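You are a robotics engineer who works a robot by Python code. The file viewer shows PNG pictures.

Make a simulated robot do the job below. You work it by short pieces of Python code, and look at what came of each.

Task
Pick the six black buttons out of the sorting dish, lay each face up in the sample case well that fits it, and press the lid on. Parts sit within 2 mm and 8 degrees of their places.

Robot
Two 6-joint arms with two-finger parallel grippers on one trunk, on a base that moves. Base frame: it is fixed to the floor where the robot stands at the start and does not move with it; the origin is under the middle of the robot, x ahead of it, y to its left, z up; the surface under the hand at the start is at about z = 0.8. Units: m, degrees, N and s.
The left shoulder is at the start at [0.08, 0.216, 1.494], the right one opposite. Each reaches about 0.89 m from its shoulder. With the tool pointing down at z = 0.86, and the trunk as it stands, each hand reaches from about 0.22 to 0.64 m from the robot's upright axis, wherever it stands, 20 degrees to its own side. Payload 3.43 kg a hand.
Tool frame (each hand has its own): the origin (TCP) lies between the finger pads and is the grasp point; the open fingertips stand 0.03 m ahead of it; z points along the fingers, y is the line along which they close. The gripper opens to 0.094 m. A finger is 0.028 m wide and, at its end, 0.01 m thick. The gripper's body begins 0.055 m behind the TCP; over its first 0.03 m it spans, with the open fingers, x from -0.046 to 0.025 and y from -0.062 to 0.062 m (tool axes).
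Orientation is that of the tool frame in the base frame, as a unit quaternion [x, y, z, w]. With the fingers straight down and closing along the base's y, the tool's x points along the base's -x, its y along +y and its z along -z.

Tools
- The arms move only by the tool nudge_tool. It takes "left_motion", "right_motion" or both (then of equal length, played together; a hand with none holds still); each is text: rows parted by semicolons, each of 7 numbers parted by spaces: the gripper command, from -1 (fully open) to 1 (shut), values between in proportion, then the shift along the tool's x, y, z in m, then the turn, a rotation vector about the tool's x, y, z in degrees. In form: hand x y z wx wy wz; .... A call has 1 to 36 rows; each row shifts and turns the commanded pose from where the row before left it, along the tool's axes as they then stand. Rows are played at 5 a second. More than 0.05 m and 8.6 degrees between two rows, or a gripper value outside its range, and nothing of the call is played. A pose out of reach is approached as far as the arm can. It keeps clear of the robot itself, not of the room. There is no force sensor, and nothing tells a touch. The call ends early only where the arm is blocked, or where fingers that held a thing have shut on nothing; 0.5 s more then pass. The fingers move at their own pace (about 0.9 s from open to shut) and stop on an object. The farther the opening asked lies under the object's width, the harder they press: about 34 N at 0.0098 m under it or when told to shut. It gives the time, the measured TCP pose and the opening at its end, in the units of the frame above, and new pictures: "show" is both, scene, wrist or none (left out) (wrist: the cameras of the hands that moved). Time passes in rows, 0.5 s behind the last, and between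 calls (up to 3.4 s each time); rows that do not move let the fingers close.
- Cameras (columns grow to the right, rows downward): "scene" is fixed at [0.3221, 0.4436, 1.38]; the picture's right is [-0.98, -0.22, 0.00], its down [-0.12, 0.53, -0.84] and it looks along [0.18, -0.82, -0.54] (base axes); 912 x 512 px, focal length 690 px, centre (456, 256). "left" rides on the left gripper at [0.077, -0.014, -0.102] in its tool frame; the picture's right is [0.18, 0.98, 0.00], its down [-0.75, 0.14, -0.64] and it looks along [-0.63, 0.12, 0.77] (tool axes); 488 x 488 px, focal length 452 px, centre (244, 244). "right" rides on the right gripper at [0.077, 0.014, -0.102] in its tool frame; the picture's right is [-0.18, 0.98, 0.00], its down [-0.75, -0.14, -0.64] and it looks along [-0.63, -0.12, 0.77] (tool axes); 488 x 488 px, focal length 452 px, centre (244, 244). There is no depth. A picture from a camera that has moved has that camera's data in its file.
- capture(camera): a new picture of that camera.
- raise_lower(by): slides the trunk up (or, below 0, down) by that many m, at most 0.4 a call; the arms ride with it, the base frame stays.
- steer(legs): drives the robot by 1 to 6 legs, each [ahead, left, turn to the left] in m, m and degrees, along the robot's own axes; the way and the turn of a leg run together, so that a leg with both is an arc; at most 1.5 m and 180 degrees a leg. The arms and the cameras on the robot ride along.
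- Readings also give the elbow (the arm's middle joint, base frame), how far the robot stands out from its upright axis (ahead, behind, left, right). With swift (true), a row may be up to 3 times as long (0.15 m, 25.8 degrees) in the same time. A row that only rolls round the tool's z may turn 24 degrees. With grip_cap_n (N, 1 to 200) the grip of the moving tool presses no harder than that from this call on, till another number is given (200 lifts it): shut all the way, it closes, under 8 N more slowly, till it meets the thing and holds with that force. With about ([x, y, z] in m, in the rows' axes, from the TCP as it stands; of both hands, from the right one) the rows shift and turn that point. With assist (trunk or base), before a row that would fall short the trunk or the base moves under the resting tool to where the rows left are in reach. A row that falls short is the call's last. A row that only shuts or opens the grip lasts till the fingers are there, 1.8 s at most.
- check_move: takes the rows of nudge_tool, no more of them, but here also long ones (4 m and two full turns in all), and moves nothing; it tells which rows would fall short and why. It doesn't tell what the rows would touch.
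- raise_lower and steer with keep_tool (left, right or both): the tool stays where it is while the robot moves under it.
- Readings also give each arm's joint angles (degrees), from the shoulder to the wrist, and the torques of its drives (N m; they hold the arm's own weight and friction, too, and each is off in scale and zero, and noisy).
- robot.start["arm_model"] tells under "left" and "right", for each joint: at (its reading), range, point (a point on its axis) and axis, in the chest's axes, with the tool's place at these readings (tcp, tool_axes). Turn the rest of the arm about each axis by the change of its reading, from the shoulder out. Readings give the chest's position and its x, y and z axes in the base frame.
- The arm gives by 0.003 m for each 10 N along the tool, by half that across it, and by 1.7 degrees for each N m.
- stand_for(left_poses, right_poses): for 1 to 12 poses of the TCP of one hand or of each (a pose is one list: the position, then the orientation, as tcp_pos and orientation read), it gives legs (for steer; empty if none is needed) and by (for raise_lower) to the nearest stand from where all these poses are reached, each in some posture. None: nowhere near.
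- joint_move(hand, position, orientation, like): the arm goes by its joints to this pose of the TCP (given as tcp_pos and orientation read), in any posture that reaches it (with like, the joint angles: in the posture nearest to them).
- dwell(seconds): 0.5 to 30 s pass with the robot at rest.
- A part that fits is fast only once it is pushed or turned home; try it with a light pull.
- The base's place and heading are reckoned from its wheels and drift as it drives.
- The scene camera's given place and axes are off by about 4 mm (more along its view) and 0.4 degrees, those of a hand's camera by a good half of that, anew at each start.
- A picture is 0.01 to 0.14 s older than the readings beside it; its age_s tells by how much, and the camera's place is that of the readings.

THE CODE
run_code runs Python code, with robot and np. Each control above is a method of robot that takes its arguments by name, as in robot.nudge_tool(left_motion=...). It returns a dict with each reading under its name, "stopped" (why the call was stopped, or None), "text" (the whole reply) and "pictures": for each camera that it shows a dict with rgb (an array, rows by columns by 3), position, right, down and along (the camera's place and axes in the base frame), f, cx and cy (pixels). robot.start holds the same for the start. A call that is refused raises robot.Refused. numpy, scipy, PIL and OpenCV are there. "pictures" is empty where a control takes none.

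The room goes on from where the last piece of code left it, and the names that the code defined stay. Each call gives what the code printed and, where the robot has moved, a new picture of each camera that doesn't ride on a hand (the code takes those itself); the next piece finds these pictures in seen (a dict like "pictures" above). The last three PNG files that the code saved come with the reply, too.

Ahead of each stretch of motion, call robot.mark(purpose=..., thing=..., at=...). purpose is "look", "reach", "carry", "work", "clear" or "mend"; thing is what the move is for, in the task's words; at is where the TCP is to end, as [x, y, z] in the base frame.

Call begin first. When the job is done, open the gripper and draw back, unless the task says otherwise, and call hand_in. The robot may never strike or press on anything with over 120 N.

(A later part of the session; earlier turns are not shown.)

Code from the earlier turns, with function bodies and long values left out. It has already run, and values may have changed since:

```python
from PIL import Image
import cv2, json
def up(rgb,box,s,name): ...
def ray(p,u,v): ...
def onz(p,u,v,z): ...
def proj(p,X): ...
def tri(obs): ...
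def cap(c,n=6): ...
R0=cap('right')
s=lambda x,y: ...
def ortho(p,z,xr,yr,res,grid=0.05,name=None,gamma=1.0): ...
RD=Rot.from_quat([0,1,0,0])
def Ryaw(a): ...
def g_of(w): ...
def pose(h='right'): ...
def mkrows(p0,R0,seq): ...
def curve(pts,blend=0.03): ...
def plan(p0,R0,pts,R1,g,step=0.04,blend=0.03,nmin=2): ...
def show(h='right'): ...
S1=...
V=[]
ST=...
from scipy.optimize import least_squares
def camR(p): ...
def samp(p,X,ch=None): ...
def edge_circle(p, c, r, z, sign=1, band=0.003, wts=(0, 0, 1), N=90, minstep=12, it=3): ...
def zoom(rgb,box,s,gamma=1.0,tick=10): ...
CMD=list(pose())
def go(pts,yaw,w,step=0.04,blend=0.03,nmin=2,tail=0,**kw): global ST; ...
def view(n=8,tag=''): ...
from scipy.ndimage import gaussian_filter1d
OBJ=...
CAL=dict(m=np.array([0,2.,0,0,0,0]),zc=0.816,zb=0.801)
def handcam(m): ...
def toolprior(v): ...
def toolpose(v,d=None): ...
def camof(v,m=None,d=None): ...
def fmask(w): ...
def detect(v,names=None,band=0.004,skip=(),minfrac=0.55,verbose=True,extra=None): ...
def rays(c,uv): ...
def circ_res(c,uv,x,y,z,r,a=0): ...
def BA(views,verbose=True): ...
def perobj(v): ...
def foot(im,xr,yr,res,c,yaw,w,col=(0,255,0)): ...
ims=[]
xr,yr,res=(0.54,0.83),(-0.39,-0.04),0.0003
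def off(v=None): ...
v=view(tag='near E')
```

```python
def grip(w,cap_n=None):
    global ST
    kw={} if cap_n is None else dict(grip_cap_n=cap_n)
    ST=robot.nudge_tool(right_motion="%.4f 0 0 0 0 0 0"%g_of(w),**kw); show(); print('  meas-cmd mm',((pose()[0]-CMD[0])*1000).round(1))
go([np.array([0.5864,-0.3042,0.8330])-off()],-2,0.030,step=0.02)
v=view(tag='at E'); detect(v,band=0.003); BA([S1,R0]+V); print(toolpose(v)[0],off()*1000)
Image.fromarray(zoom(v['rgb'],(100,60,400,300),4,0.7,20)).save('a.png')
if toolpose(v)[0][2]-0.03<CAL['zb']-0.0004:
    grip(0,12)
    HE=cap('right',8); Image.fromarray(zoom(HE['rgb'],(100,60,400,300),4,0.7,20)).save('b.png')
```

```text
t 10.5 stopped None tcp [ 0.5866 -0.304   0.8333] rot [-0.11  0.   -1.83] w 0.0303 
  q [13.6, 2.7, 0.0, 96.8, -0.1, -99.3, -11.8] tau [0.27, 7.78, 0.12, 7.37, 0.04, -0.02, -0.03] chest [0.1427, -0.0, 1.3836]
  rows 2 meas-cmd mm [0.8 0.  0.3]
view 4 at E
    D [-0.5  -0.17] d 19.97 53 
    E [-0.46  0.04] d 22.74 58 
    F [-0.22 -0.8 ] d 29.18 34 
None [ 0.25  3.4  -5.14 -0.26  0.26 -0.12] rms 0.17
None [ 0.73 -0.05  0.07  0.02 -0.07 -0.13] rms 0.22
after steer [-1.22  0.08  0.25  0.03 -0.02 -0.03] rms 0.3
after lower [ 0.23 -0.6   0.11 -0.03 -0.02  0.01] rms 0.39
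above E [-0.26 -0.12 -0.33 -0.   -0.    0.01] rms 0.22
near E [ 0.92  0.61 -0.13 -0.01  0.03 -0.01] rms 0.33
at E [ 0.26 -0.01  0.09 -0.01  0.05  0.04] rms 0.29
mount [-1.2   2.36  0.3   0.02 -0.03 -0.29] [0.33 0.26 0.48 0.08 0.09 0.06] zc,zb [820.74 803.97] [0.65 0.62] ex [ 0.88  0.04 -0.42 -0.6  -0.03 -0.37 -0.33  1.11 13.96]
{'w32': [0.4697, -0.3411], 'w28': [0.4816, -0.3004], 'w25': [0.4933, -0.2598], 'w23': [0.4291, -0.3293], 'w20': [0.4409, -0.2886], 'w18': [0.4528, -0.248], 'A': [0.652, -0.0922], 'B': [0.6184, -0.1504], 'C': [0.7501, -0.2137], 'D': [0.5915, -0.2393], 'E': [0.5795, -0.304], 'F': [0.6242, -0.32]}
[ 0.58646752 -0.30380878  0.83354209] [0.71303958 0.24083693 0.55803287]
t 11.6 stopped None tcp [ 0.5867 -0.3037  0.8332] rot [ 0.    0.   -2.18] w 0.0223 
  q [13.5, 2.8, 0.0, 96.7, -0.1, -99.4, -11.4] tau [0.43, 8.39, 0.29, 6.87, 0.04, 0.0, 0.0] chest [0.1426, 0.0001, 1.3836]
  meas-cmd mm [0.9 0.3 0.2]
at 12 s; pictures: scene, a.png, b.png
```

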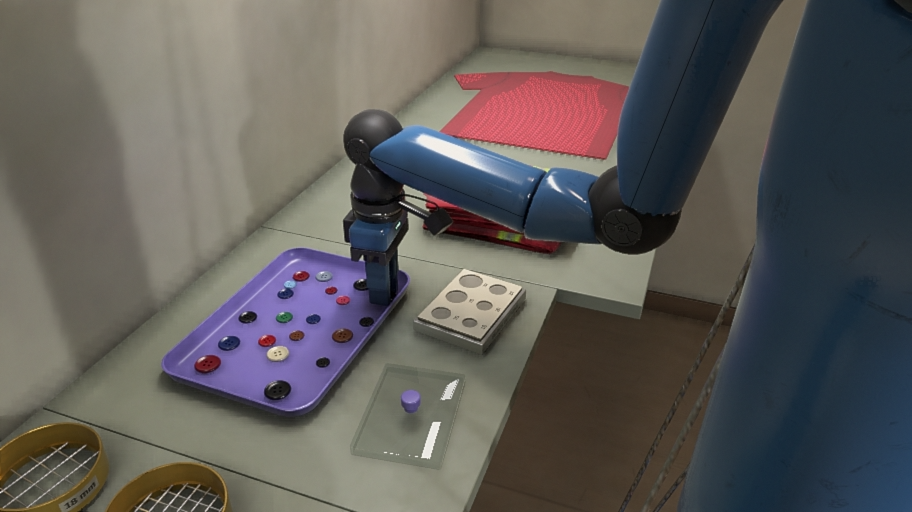

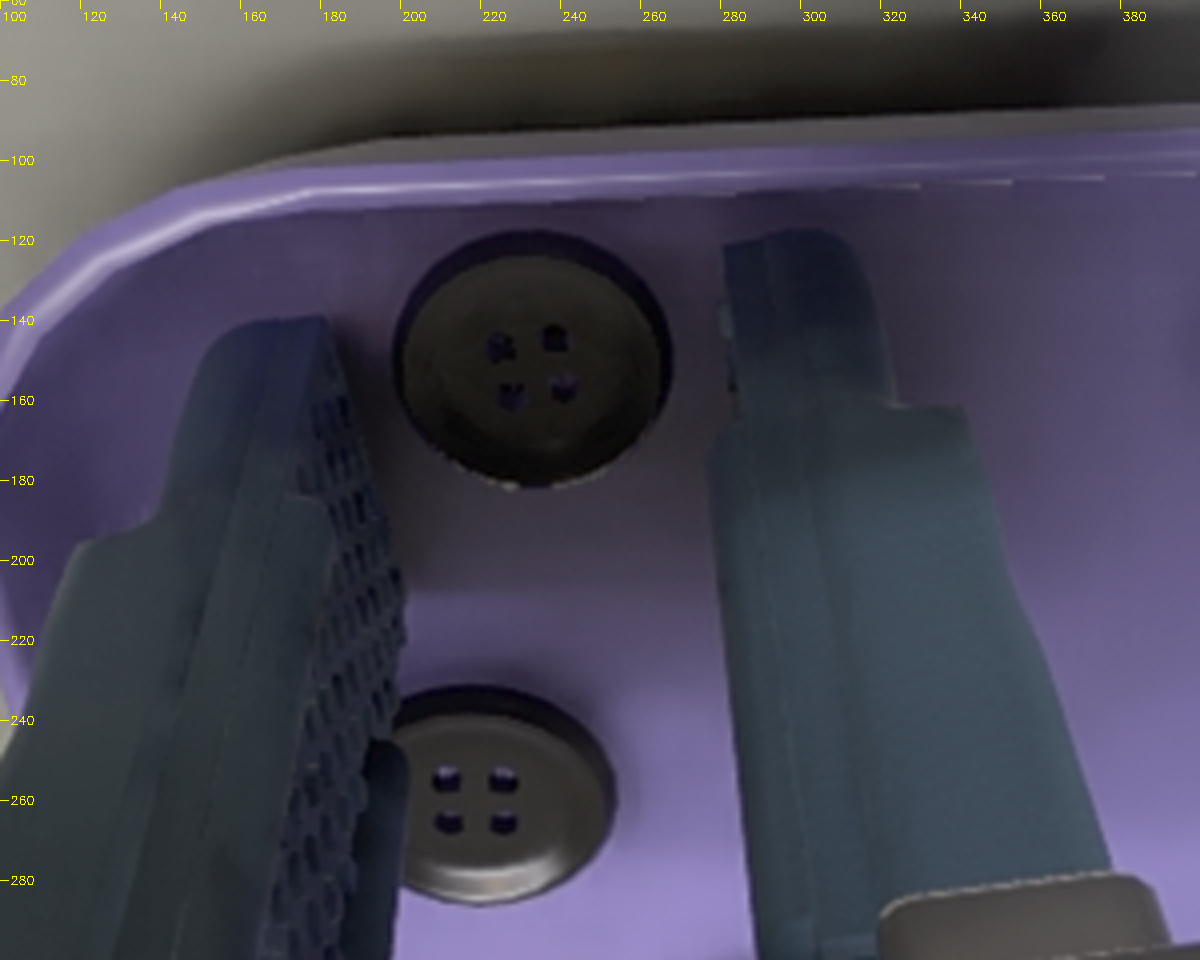

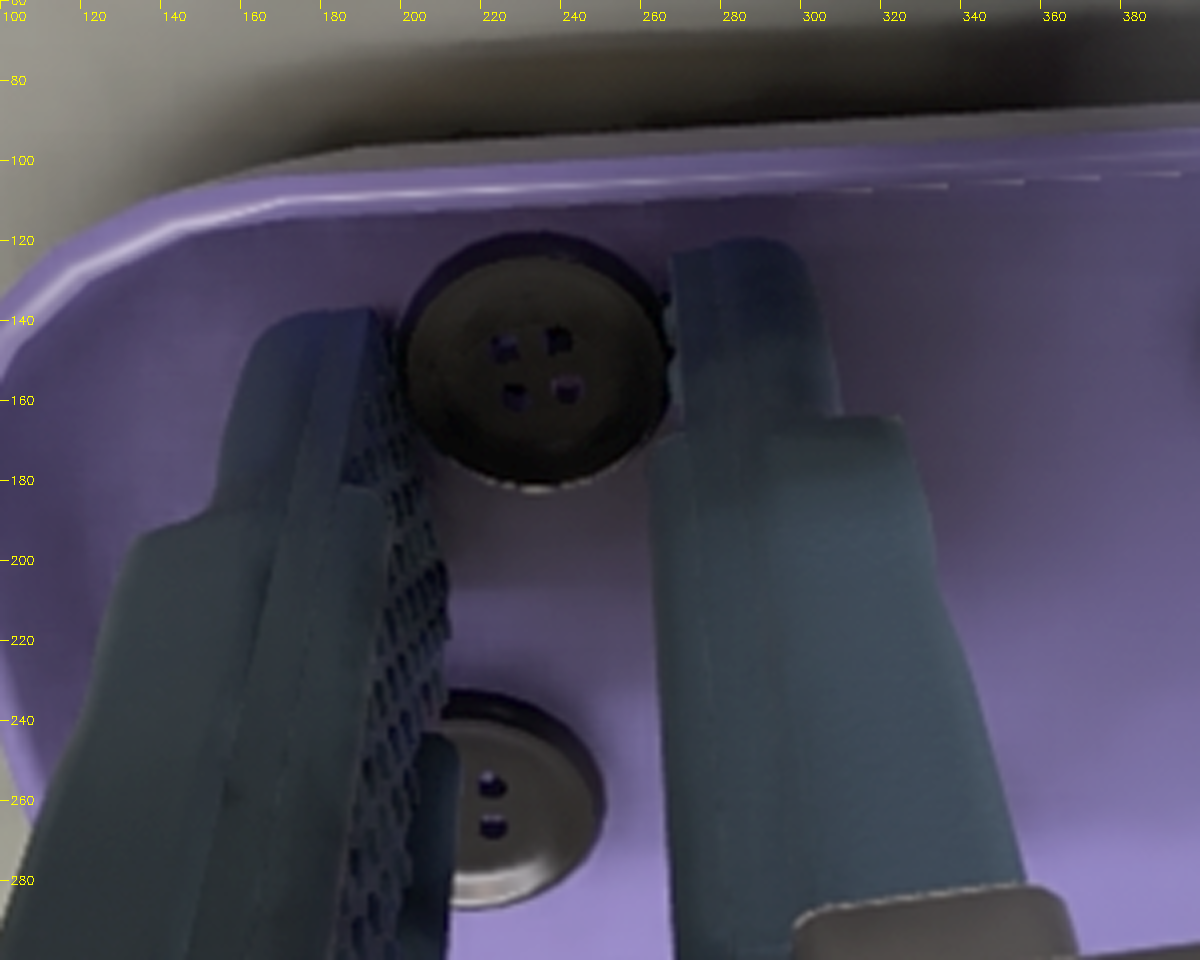

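```python
def over(n,yaw,bt,z):
    X=np.r_[OBJ[n][:2],0]-Ryaw(yaw).apply([bt[0],bt[1],0]); X[2]=z; return X
tgt=over('w23',-10,(0.007,0),0.866)
robot.mark(purpose='carry',thing='23 mm black button to its well',at=[float(tgt[0]),float(tgt[1]),0.853])
p=CMD[0].copy()
go([(p[0],p[1],0.885),(tgt[0],tgt[1],0.885),tgt],-10,0,step=0.04,blend=0.025)
v=view(tag='over w23'); Image.fromarray(zoom(v['rgb'],(0,0,488,360),3,0.7,20)).save('a.png')
S3=cap('scene',6)
```

```text
t 13.9 stopped None tcp [ 0.4362 -0.3325  0.8668] rot [ 0.11  0.34 -9.98] w 0.0219 
  q [28.3, -17.3, 0.0, 122.1, 0.0, -105.1, -18.3] tau [0.38, 2.94, 0.16, 6.98, 0.0, 0.07, -0.07] chest [0.1425, 0.0001, 1.3836]
  rows 8 meas-cmd mm [ 0.2 -2.   0.8]
view 5 over w23
at 14 s; pictures: scene, a.png
```

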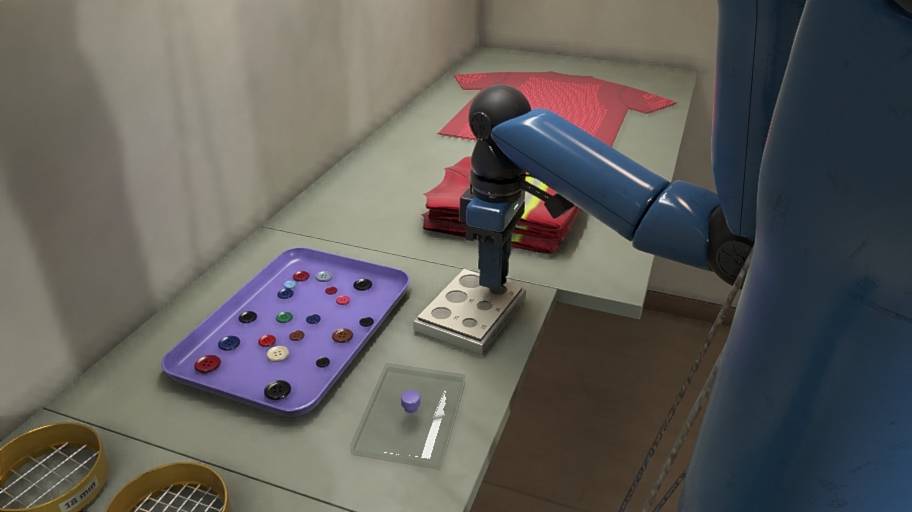

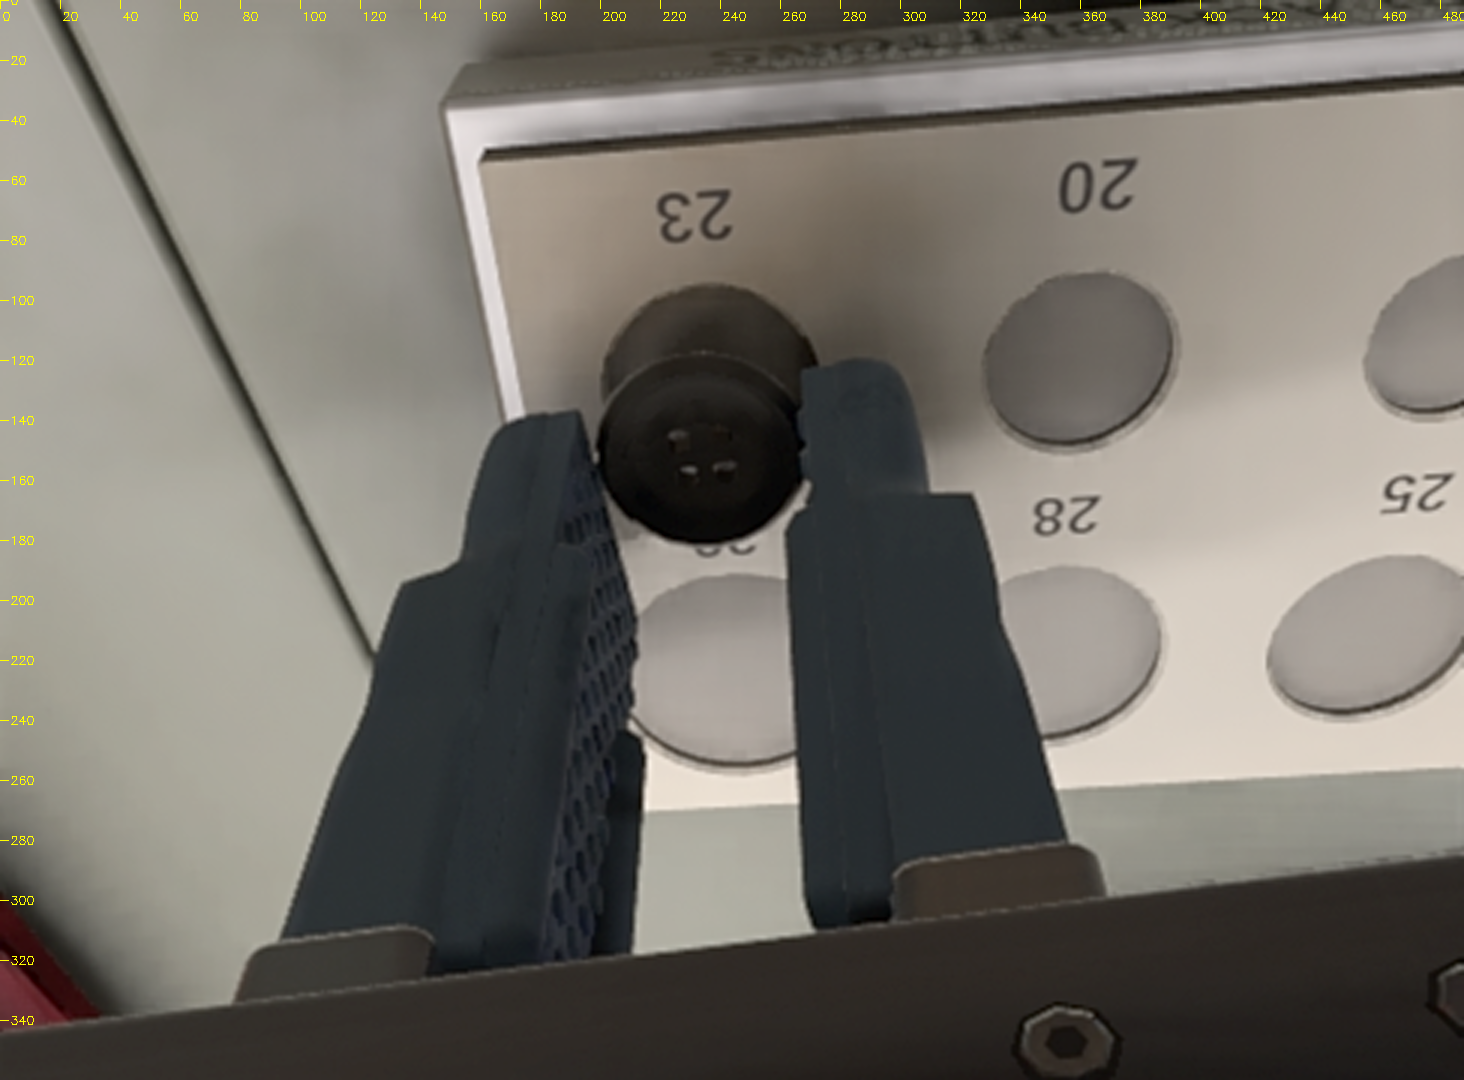

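```python
v=V[5]; v['rgb']=cap('right',24)['rgb']
Image.fromarray(np.hstack([zoom(v['rgb'],(185,80,285,195),8,0.6),zoom(v['rgb'],(310,65,410,180),8,1.0)])).save('a.png')
im=ortho(camof(v),CAL['zc'],(0.40,0.52),(-0.37,-0.235),0.0001,grid=0.02,name='b.png')
```

```text
at 14 s; pictures: a.png, b.png
```

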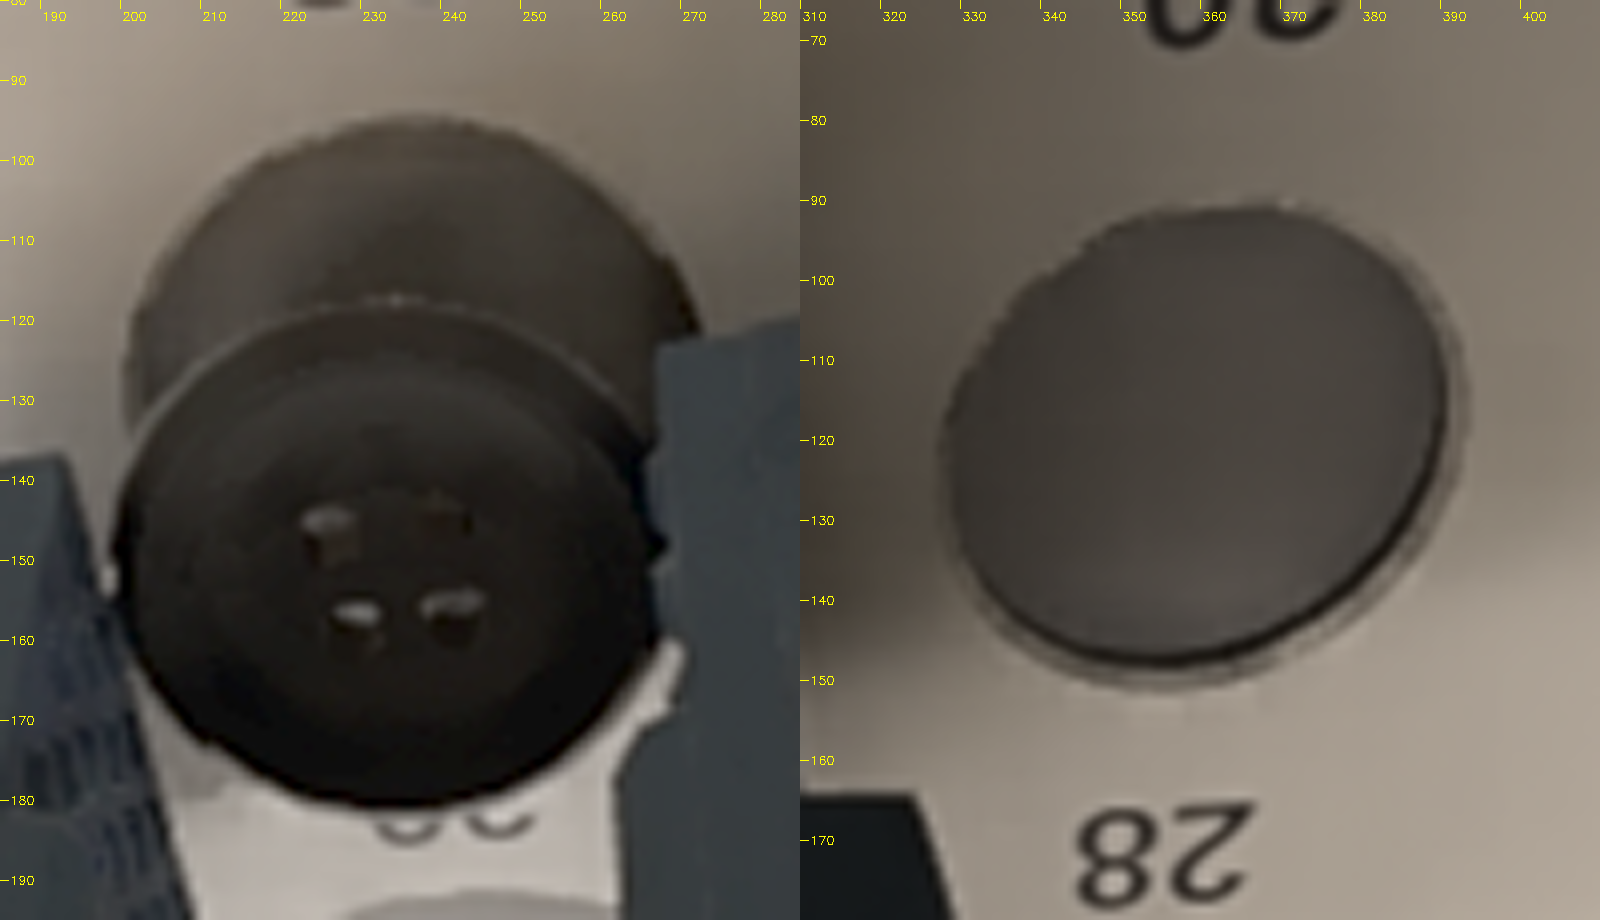

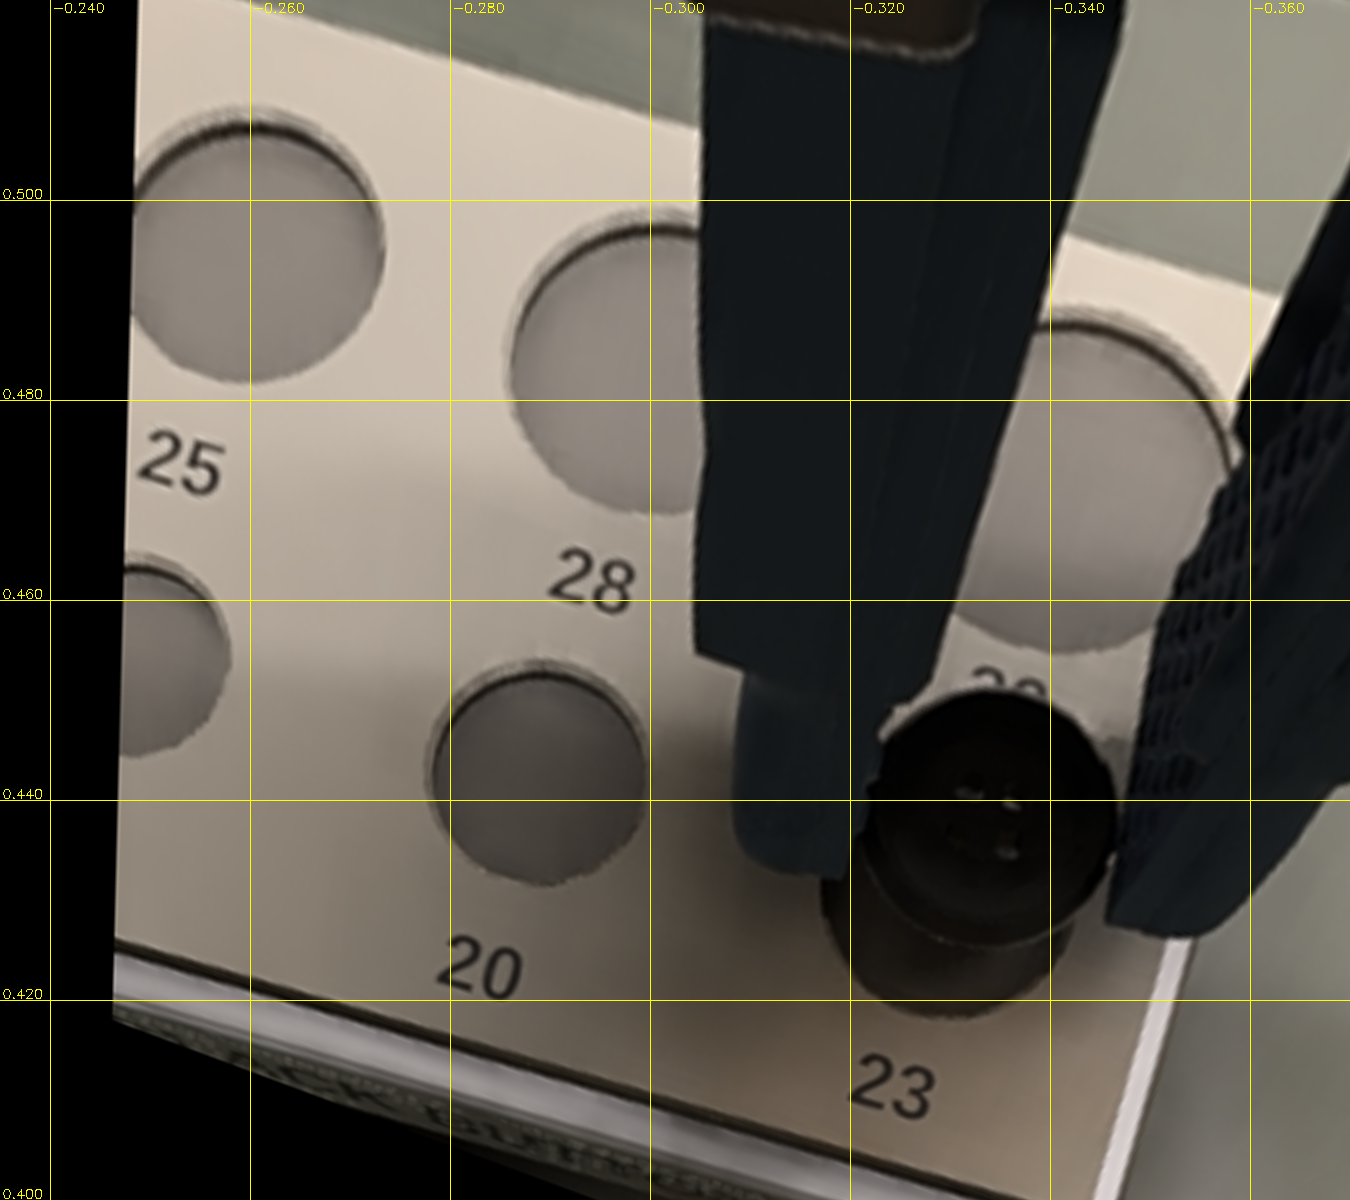

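```python
def radial(c,cen,r,z,band,wts,N=72,outer=False,mask=None,minstep=6,zsign=1):
    th=np.linspace(0,2*np.pi,N,endpoint=False); rr=np.linspace(r-band,r+band,101)
    X=np.stack([cen[0]+np.cos(th)[:,None]*rr,cen[1]+np.sin(th)[:,None]*rr,np.full((N,101),z)],-1)
    I=samp(c,X)@np.array(wts,float); uv=proj(c,X); out=[]
    for i in range(N):
        if np.isnan(I[i]).any(): continue
        dp=np.linalg.norm(uv[i,-1]-uv[i,0])/100; sg=max(1,0.45/dp)
        G=gaussian_filter1d(I[i],sg,order=1,mode='nearest')/dp
        pk=[j for j in range(2,99) if G[j]>=G[j-1] and G[j]>G[j+1] and G[j]>max(minstep,0.25*G.max())]
        if not pk: continue
        j=pk[-1] if outer else max(pk,key=lambda j:G[j])
        u=uv[i,j]
        if mask is not None and mask[int(u[1]),int(u[0])]: continue
        out.append(u)
    return np.array(out).reshape(-1,2)
def bmask(bt,r):
    M=np.zeros((488,488),np.uint8); th=np.linspace(0,6.28,40); h=handcam(CAL['m'])
    P=np.concatenate([np.c_[bt[0]+(r+.0008)*np.cos(th),bt[1]+(r+.0008)*np.sin(th),np.full(40,z)] for z in (0.0275,0.0315)])
    cv2.fillConvexPoly(M,cv2.convexHull(proj(h,P).round().astype(np.int32)),1); return M
def fitc(c,uv,cen,z,r,a=0,free=True):
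    f=lambda q:circ_res(c,uv,q[0]/1000,q[1]/1000,z,q[2]/1000 if free else r,a)
    so=least_squares(f,[cen[0]*1000,cen[1]*1000,r*1000],loss='soft_l1',f_scale=0.5); so=least_squares(f,so.x,loss='cauchy',f_scale=0.4)
    return so.x/1000,np.abs(f(so.x))<0.9
def wells(v,names,mask=None,band=0.0035):
    c=camof(v); M=fmask(v['w'])|(0 if mask is None else mask); v.setdefault('obs',{})
    for n in names:
        x,y,r=OBJ[n][:3]; cen=np.array([x,y]); 
        for b in (band,0.0018):
            uv=radial(c,cen,r+.0001,CAL['zc'],b,(.4,.4,.2),outer=True,mask=M)
            if len(uv)<14: break
            q,ok=fitc(c,uv,cen,CAL['zc'],r+.0001,free=len(uv)>36); cen=q[:2]
        else:
            print('   ',n,((cen-[x,y])*1000).round(2),'d',round(q[2]*2000,2),ok.sum(),len(uv)); v['obs'][n]=uv[ok]
def held(v,bt,r,z=0.0295,lower_only=True):
    h=handcam(CAL['m']); h['rgb']=v['rgb']; M=fmask(v['w']+0.001)
    cen=np.array(bt[:2])
    for b in (0.003,0.0012):
        uv=radial(h,cen,r,z,b,(.2,.2,.6),mask=M,minstep=4)
        q,ok=fitc(h,uv,cen,z,r-0.00015,r*0.13); cen=q[:2]
    print('held',(q*1000).round(2),ok.sum(),len(uv)); v['held']=uv[ok]; return q[:2]
def draw(v,name='a.png',box=(100,40,488,300),s=4,gamma=0.7):
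    t=zoom(v['rgb'],box,s,gamma,20)
    for uv,col in [(u,(0,255,0)) for u in v.get('obs',{}).values()]+[(v.get('held',[]),(255,0,0))]:
        for u in uv: cv2.circle(t,(int((u[0]-box[0])*s),int((u[1]-box[1])*s)),1,col,-1)
    Image.fromarray(t).save(name)
HE['w']=0.0223; held(HE,(0.007,0),0.0115)
bt=held(v,(0.007,0),0.0115)
WN=['w32','w28','w25','w23','w20','w18']
wells(v,WN,bmask(bt,0.0115)); wells(V[1],['w32','w28','w25'])
draw(v)
BA([S1,R0]+V); p,R=toolpose(v); print(p,off()*1000,(R*RD.inv()).as_rotvec(degrees=True))
print('button-well mm',((p+R.apply([*bt,0.0295]))-[*OBJ['w23'][:2],CAL['zc']])*1000)
```

```text
held [ 6.93 -0.05 11.22] 45 45
held [ 6.67 -0.08 11.23] 43 43
    w32 [ 2.09 -1.26] d 34.2 19 22
    w28 [2.56 0.09] d 30.2 15 16
    w25 [2.35 0.18] d 27.75 53 55
    w23 [ 1.54 -0.74] d 25.2 28 32
    w20 [ 1.91 -0.15] d 22.75 45 54
    w18 [1.84 0.25] d 20.62 37 37
    w32 [0.41 0.17] d 34.66 64 72
    w28 [0.5  0.42] d 30.48 53 61
    w25 [0.35 0.33] d 27.2 21 21
None [ 0.58  1.17 -4.04 -0.21  0.38 -0.03] rms 0.18
None [ 1.69 -0.15  0.14  0.03 -0.03 -0.07] rms 0.21
after steer [-0.73  0.17  0.48  0.02  0.05 -0.03] rms 0.31
after lower [ 0.14 -0.69  0.05 -0.03 -0.13  0.04] rms 0.32
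above E [-0.21 -0.2  -0.19 -0.   -0.02  0.02] rms 0.22
near E [ 1.    0.53  0.09 -0.01  0.03  0.  ] rms 0.34
at E [ 0.34 -0.09  0.32 -0.01  0.05  0.05] rms 0.29
over w23 [-0.73  0.28 -0.82  0.01  0.04 -0.06] rms 0.31
mount [-1.17  2.34  0.34  0.01 -0.02 -0.3 ] [0.32 0.24 0.48 0.08 0.08 0.06] zc,zb [821.98 804.57] [0.6  0.59] ex [ 1.49 -0.77 -0.49 -0.62 -0.39 -0.38 -0.34  1.11 13.96]
{'w32': [0.4698, -0.341], 'w28': [0.4816, -0.3004], 'w25': [0.4932, -0.26], 'w23': [0.4294, -0.3293], 'w20': [0.4411, -0.2886], 'w18': [0.4527, -0.2482], 'A': [0.6516, -0.0927], 'B': [0.6181, -0.1509], 'C': [0.7495, -0.2136], 'D': [0.5914, -0.2396], 'E': [0.5794, -0.3041], 'F': [0.624, -0.32]}
[ 0.43617189 -0.33120389  0.86589755] [ 0.16388652 -0.69631028 -0.10244898] [  0.06484766   0.31332816 -10.06788288]
button-well mm [ 0.06997082 -0.73122958 14.45542335]
at 14 s; pictures: a.png
```

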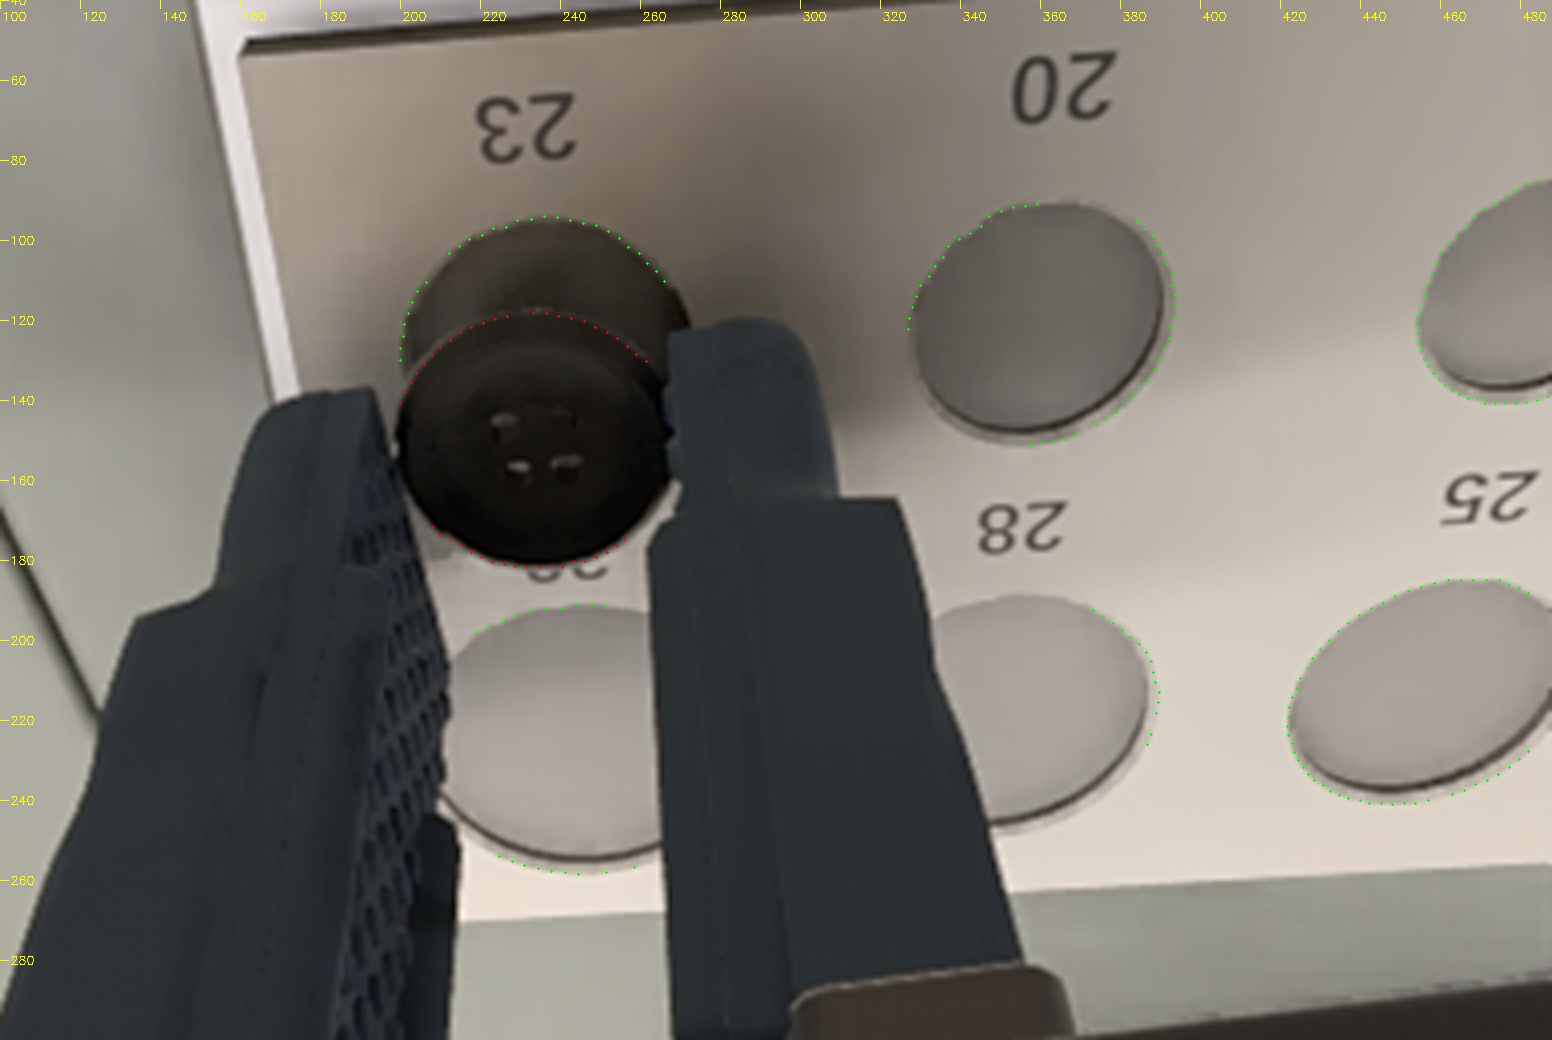

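```python
def locate(v,names=None):
    obs={n:u for n,u in v['obs'].items() if names is None or n in names}; ex=CAL['ex']
    def res(d):
        c=camof(v,None,d); R=[d/[.7,.7,.4,.07,.07,.07]]
        for n,uv in obs.items():
            x,y,r,k,_=OBJ[n]; bias=ex[1+'wbc'.index(k)]
            e=circ_res(c,uv,x,y,CAL['zc'],r-0.001+ex[0]/1000) if k=='w' else circ_res(c,uv,x,y,CAL['zb']+(r-0.0115)*0.12,r,r*0.13)
            R.append((e-bias)/0.6)
        return np.concatenate(R)
    so=least_squares(res,np.zeros(6),loss='soft_l1',f_scale=2); v['d']=so.x; print('locate',so.x.round(2),'rms',(0.6*np.sqrt(np.mean(so.fun[6:]**2))).round(2))
def err(v,n,bt,bz):
    p,R=toolpose(v); e=(p+R.apply([*bt,bz]))-[*OBJ[n][:2],CAL['zc']]
    print('tcp',p.round(4),'off',(off(v)*1000).round(2),'button-well mm',(e*1000).round(2)); return e
bz=0.029; bt=held(v,(0.007,0),0.0115,bz); e=err(v,'w23',bt,bz)
go([CMD[0]+[-e[0],-e[1],0.8533-toolpose(v)[0][2]]],-10,0,step=0.01)
v=view(16,tag='at w23'); bt=held(v,bt,0.0115,bz); wells(v,WN,bmask(bt,0.0115),0.0028); locate(v); e=err(v,'w23',bt,bz); draw(v)
Image.fromarray(zoom(v['rgb'],(170,90,310,205),8,0.5)).save('b.png')
```

```text
held [ 6.94 -0.02 11.19] 43 43
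tcp [ 0.4362 -0.3312  0.8659] off [ 0.16 -0.7  -0.1 ] button-well mm [-0.18 -0.63 14.96]
t 14.6 stopped None tcp [ 0.4367 -0.3293  0.8544] rot [ 0.11  0.34 -9.98] w 0.0219 
  q [27.9, -17.6, 0.0, 120.0, 0.0, -102.6, -17.9] tau [0.23, 1.9, 0.17, 7.4, 0.03, 0.04, -0.04] chest [0.1425, -0.0, 1.3836]
  rows 2 meas-cmd mm [0.5 0.6 1. ]
view 6 at w23
held [ 8.33 -0.47 12.24] 34 38
    w32 [1.31 0.07] d 34.2 19 21
    w25 [1.36 1.16] d 27.59 46 48
    w20 [1.02 0.88] d 22.43 41 45
    w18 [1.13 0.9 ] d 20.2 28 28
locate [-0.55 -0.71 -1.03  0.03  0.02 -0.1 ] rms 0.28
tcp [ 0.4366 -0.3298  0.8528] off [ 0.44  0.11 -0.6 ] button-well mm [-1.17  0.63  1.87]
at 15 s; pictures: scene, a.png, b.png
```

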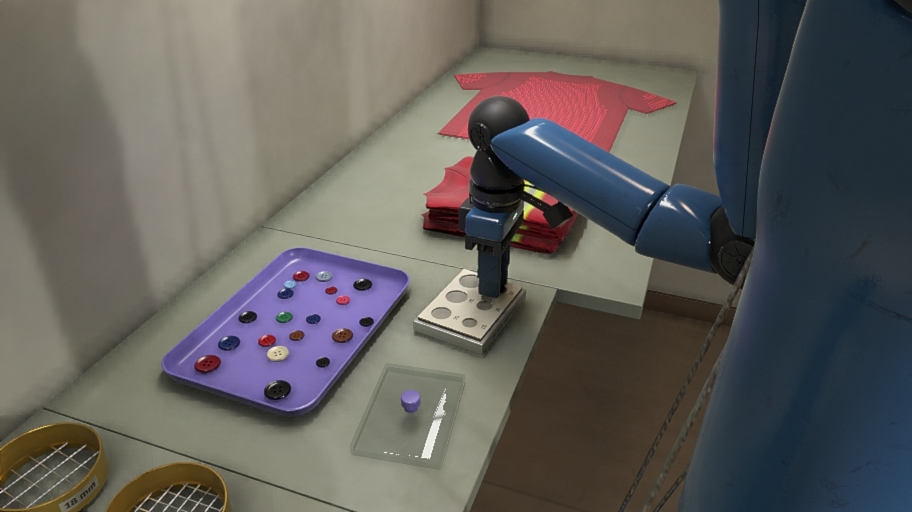

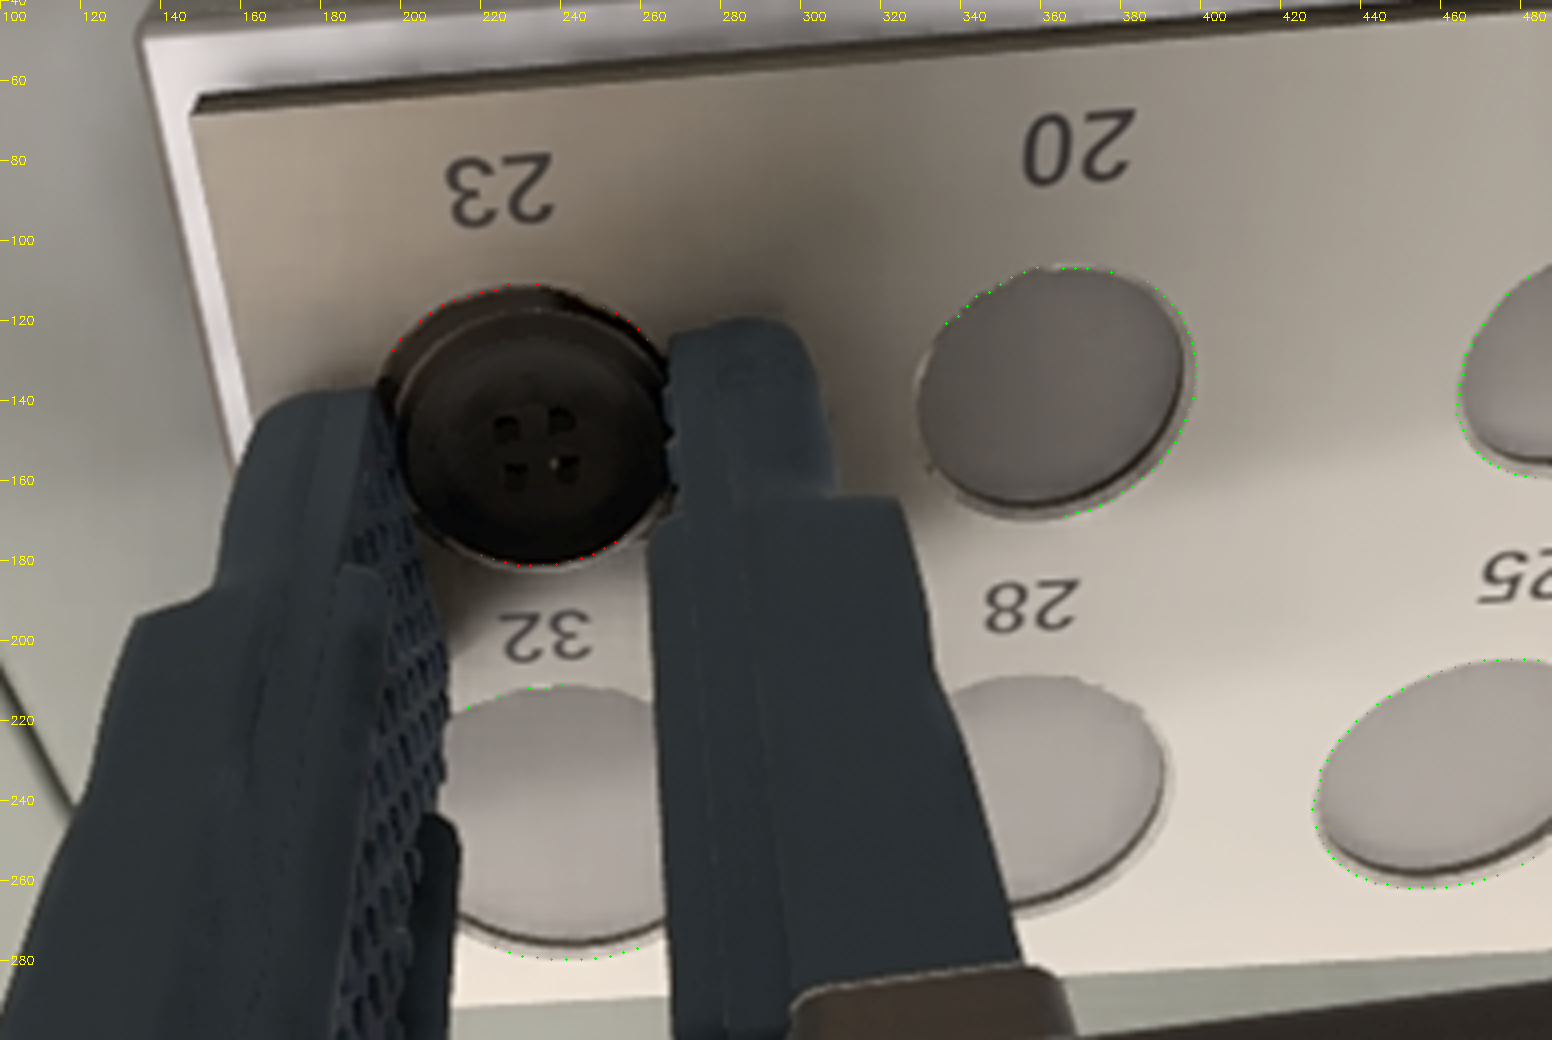

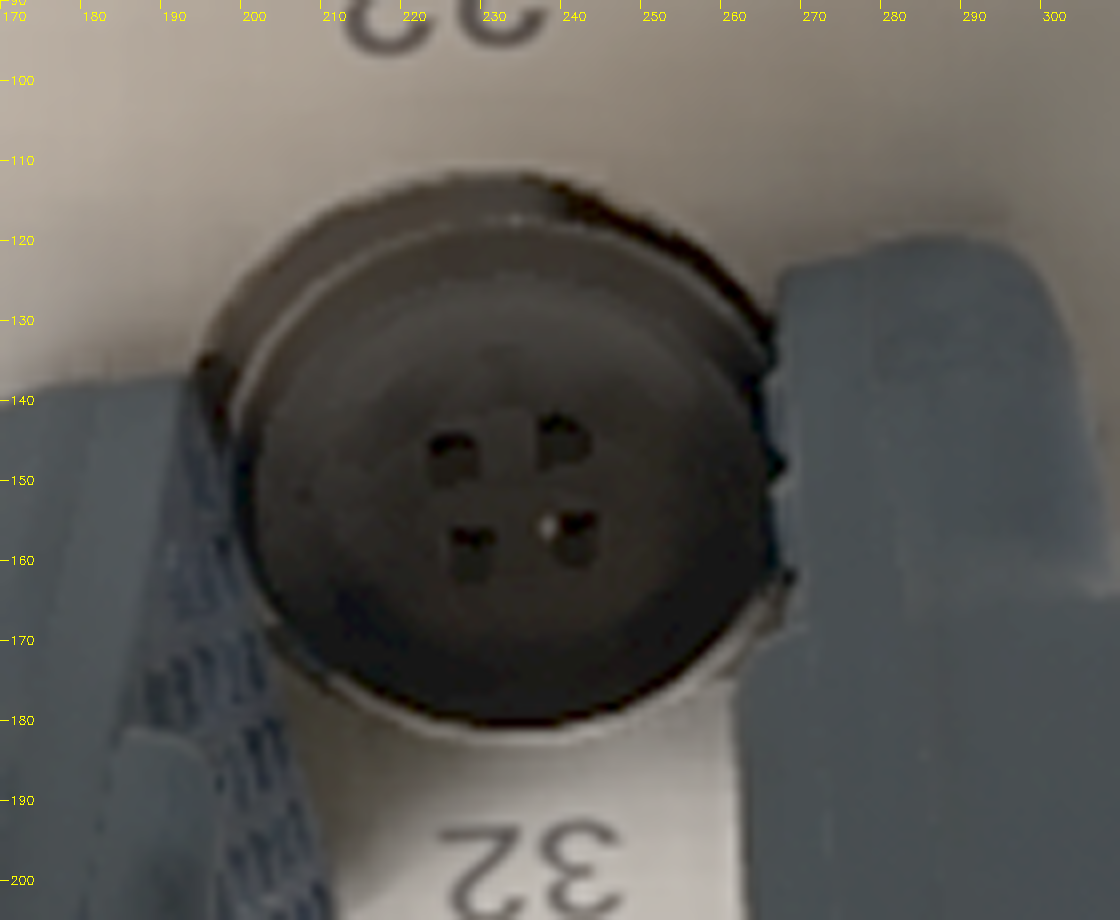

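```python
bt=np.array([0.00694,-0.00002]); wells(v,WN,bmask(bt,0.0112),0.0028); locate(v); e=err(v,'w23',bt,bz)
go([CMD[0]+[-e[0],-e[1],0]],-10,0,nmin=1)
v=view(12,tag='at w23 b'); wells(v,WN,bmask(bt,0.0112),0.0028); locate(v); e=err(v,'w23',bt,bz)
ims=[zoom(v['rgb'],(170,90,310,205),6,0.5)]
if np.hypot(*e[:2])<0.0006:
    robot.mark(purpose='clear',thing='23 mm black button',at=[float(x) for x in CMD[0]])
    grip(0.027); h=cap('right',8); ims.append(zoom(h['rgb'],(170,90,310,205),6,0.5))
Image.fromarray(np.hstack(ims)).save('b.png')
```

```text
w32 [-0.02 -0.05] d 34.2 20 20
    w25 [-0.05  0.05] d 27.38 46 48
    w23 [-0.18  0.04] d 25.2 17 18
    w20 [-0.05  0.09] d 22.24 41 45
    w18 [ 0.05 -0.13] d 20.2 28 28
locate [-0.55 -0.72 -0.99  0.03  0.03 -0.09] rms 0.29
tcp [ 0.4366 -0.3298  0.8528] off [ 0.44  0.1  -0.56] button-well mm [0.27 0.82 1.9 ]
t 15.1 stopped None tcp [ 0.4352 -0.3309  0.8529] rot [ 0.11  0.23 -9.98] w 0.0219 
  q [28.3, -17.7, 0.0, 120.0, 0.0, -102.6, -18.2] tau [0.55, 1.99, 0.12, 6.99, 0.02, 0.1, -0.1] chest [0.1425, -0.0, 1.3836]
  rows 1 meas-cmd mm [-0.7 -0.2 -0.5]
view 7 at w23 b
    w32 [0.32 0.87] d 34.2 21 21
    w25 [0.31 1.35] d 27.47 46 46
    w23 [-0.1   0.75] d 25.2 21 22
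    w20 [0.06 1.25] d 22.33 41 45
    w18 [0.09 1.13] d 20.2 23 24
locate [ 0.22 -1.02 -0.69  0.    0.   -0.1 ] rms 0.28
tcp [ 0.4359 -0.3309  0.8528] off [-0.   -0.18 -0.65] button-well mm [-0.41 -0.27  1.81]
t 15.9 stopped None tcp [ 0.4352 -0.331   0.8529] rot [ 0.    0.23 -9.98] w 0.0269 
  q [28.2, -17.7, 0.0, 120.0, 0.0, -102.6, -18.2] tau [0.34, 2.23, 0.05, 7.11, 0.08, 0.01, -0.05] chest [0.1425, -0.0, 1.3836]
  meas-cmd mm [-0.7 -0.3 -0.5]
at 16 s; pictures: scene, b.png
```

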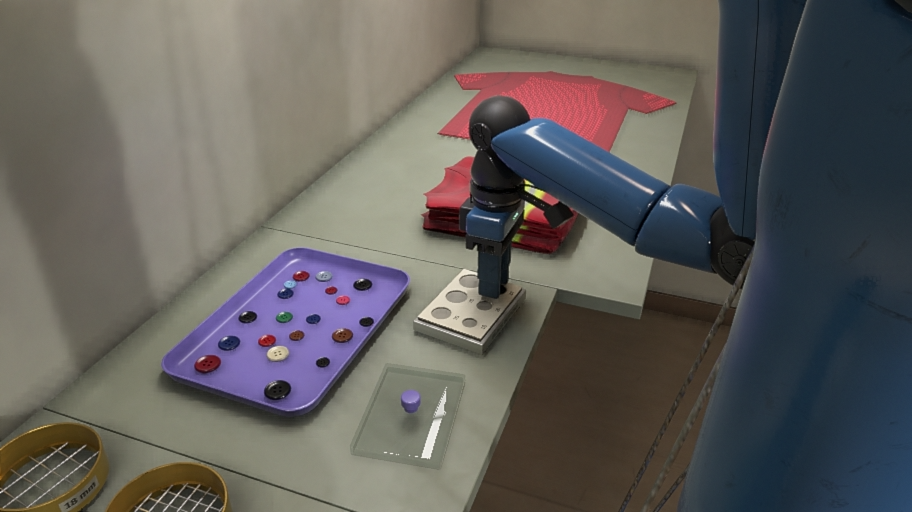

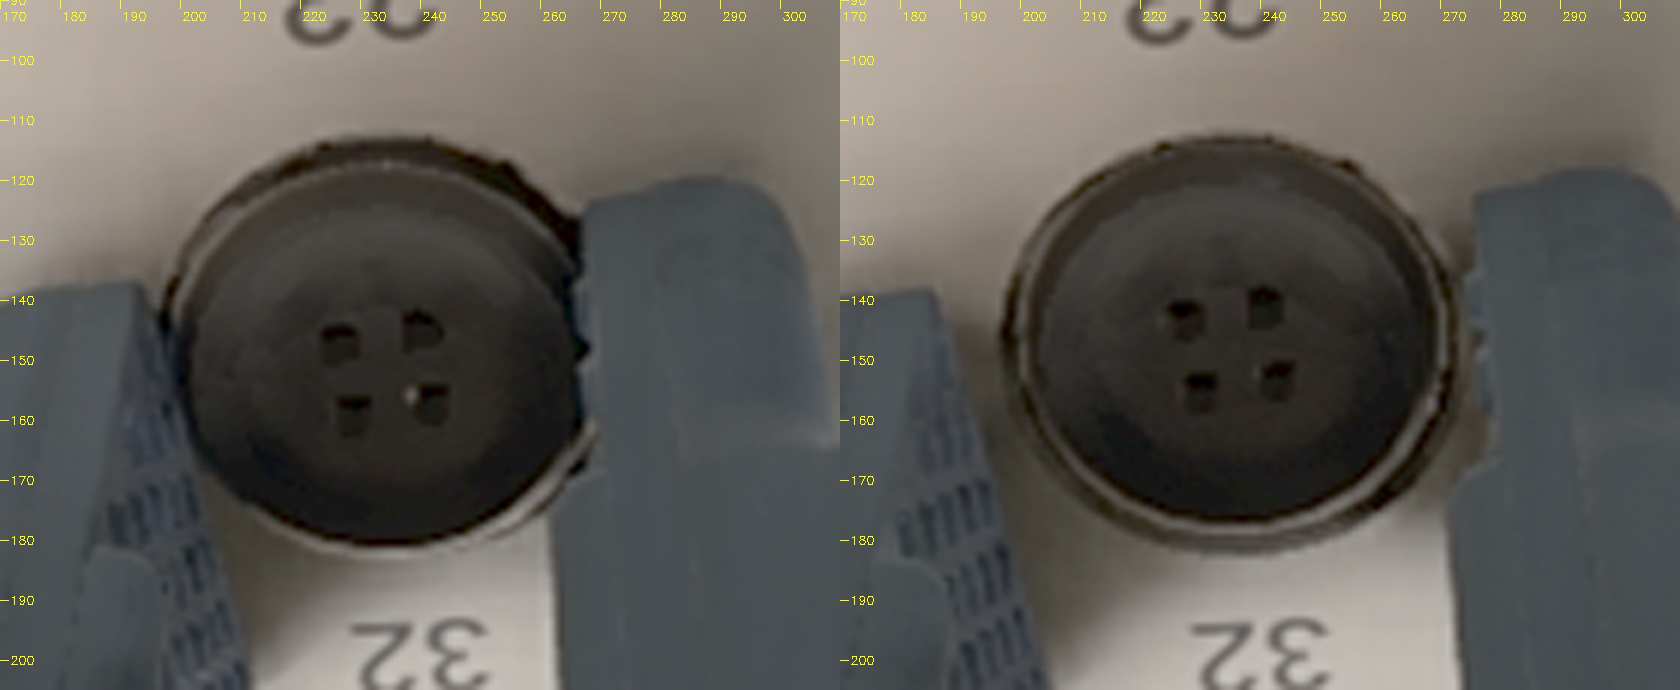

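```python
BA([S1,R0]+V)
print([toolpose(x)[0].round(4) for x in V[4:]])
def rescene(names=None):
    global SP
    S=cap('scene',4); S['scene']=True; S['d']=S1['d']; c=camof(S); c0=camof(SP)
    for n in names or [n for n in OBJ if OBJ[n][3]!='w']:
        x,y,r,k,w=OBJ[n]
        a=edge_circle(c0,(x,y),r,CAL['zb'],wts=w,band=0.003,N=60)[0]; b,rr,_=edge_circle(c,(x,y),r,CAL['zb'],wts=w,band=0.004,N=60)
        print(n,((b-a)*1000).round(1),round(rr*2000,1),end='; ')
        if abs(rr-r)<0.001: OBJ[n][:2]=np.array([x,y])+b-a
    SP=S; print()
SP=S1; OLD={n:list(o) for n,o in OBJ.items()}; del OBJ['E']
rescene()
xr,yr,res=(0.54,0.83),(-0.39,-0.04),0.00025
im=ortho(camof(SP),0.8045,xr,yr,res,grid=0,gamma=0.9)
# rim outline at its own height
im2=ortho(camof(SP),0.8205,xr,yr,res,grid=0)
m=((im2[...,2].astype(int)-im2[...,1])>45).astype(np.uint8); cs,_=cv2.findContours(m,cv2.RETR_EXTERNAL,cv2.CHAIN_APPROX_NONE); cn=max(cs,key=cv2.contourArea); cv2.drawContours(im,[cv2.convexHull(cn)],-1,(255,255,0),1)
def gp(n,yaw,bx): return (np.r_[OBJ[n][:2],0]-Ryaw(yaw).apply([bx,0,0]))[:2]
for n,yaw,bx,w in [('D',-21,.007,.025),('B',-10,0,.026),('C',-10,-.002,.032),('F',-90,0,.036),('A',-85,0,.040)]:
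    foot(im,xr,yr,res,gp(n,yaw,bx),yaw,w)
Image.fromarray(im).save('a.png')
```

```text
None [ 1.62  0.59 -4.29 -0.21  0.43 -0.06] rms 0.18
None [ 1.93 -0.03  0.32  0.04 -0.07 -0.02] rms 0.21
after steer [-0.57  0.36  0.54  0.03  0.05 -0.02] rms 0.32
after lower [ 0.23 -0.42  0.21 -0.03 -0.13  0.05] rms 0.32
above E [-0.26 -0.03 -0.11 -0.   -0.03  0.02] rms 0.22
near E [ 0.94  0.72  0.21 -0.01  0.03  0.01] rms 0.35
at E [ 0.27  0.1   0.45 -0.02  0.04  0.05] rms 0.29
over w23 [-0.64  0.52 -0.49  0.01  0.04 -0.02] rms 0.31
at w23 [-0.49 -0.48 -0.63  0.02  0.04 -0.05] rms 0.28
at w23 b [ 0.28 -0.77 -0.34 -0.    0.   -0.06] rms 0.27
mount [-1.34  2.3   0.32  0.07 -0.02 -0.26] [0.31 0.23 0.48 0.07 0.08 0.06] zc,zb [822.38 804.84] [0.57 0.57] ex [ 1.44 -0.72 -0.53 -0.64 -0.38 -0.4  -0.35  1.09 13.95]
{'w32': [0.4698, -0.3407], 'w28': [0.4816, -0.3002], 'w25': [0.4931, -0.2598], 'w23': [0.4294, -0.3291], 'w20': [0.4411, -0.2884], 'w18': [0.4528, -0.248], 'A': [0.6514, -0.0928], 'B': [0.618, -0.151], 'C': [0.7491, -0.2135], 'D': [0.5913, -0.2395], 'E': [0.5793, -0.3038], 'F': [0.6237, -0.3198]}
[array([ 0.5865, -0.3037,  0.8339]), array([ 0.4363, -0.331 ,  0.8662]), array([ 0.4367, -0.3295,  0.8532]), array([ 0.436 , -0.3306,  0.8531])]
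A [-0.7 -0.8] 31.3; B [-0.3 -1.2] 17.4; C [-0.3 -0.6] 24.2; D [-0.  -1.2] 19.5; F [ 0.2 -1.3] 27.3; red1 [-0.4 -0.9] 31.6; navy1 [-0.4 -0.8] 27.7; red2 [-0.2 -1.1] 22.6; brown1 [-0.1 -1. ] 19.7; brown2 [-0.2 -1.2] 27.9; green [-0.4 -0.7] 22.8; navy2 [-0.1 -1. ] 19.7; navy3 [ 0.  -0.9] 22.6; red3 [ 0.3 -1.4] 17.6; red4 [ 0.4 -1.4] 24.3;
at 16 s; pictures: a.png
```

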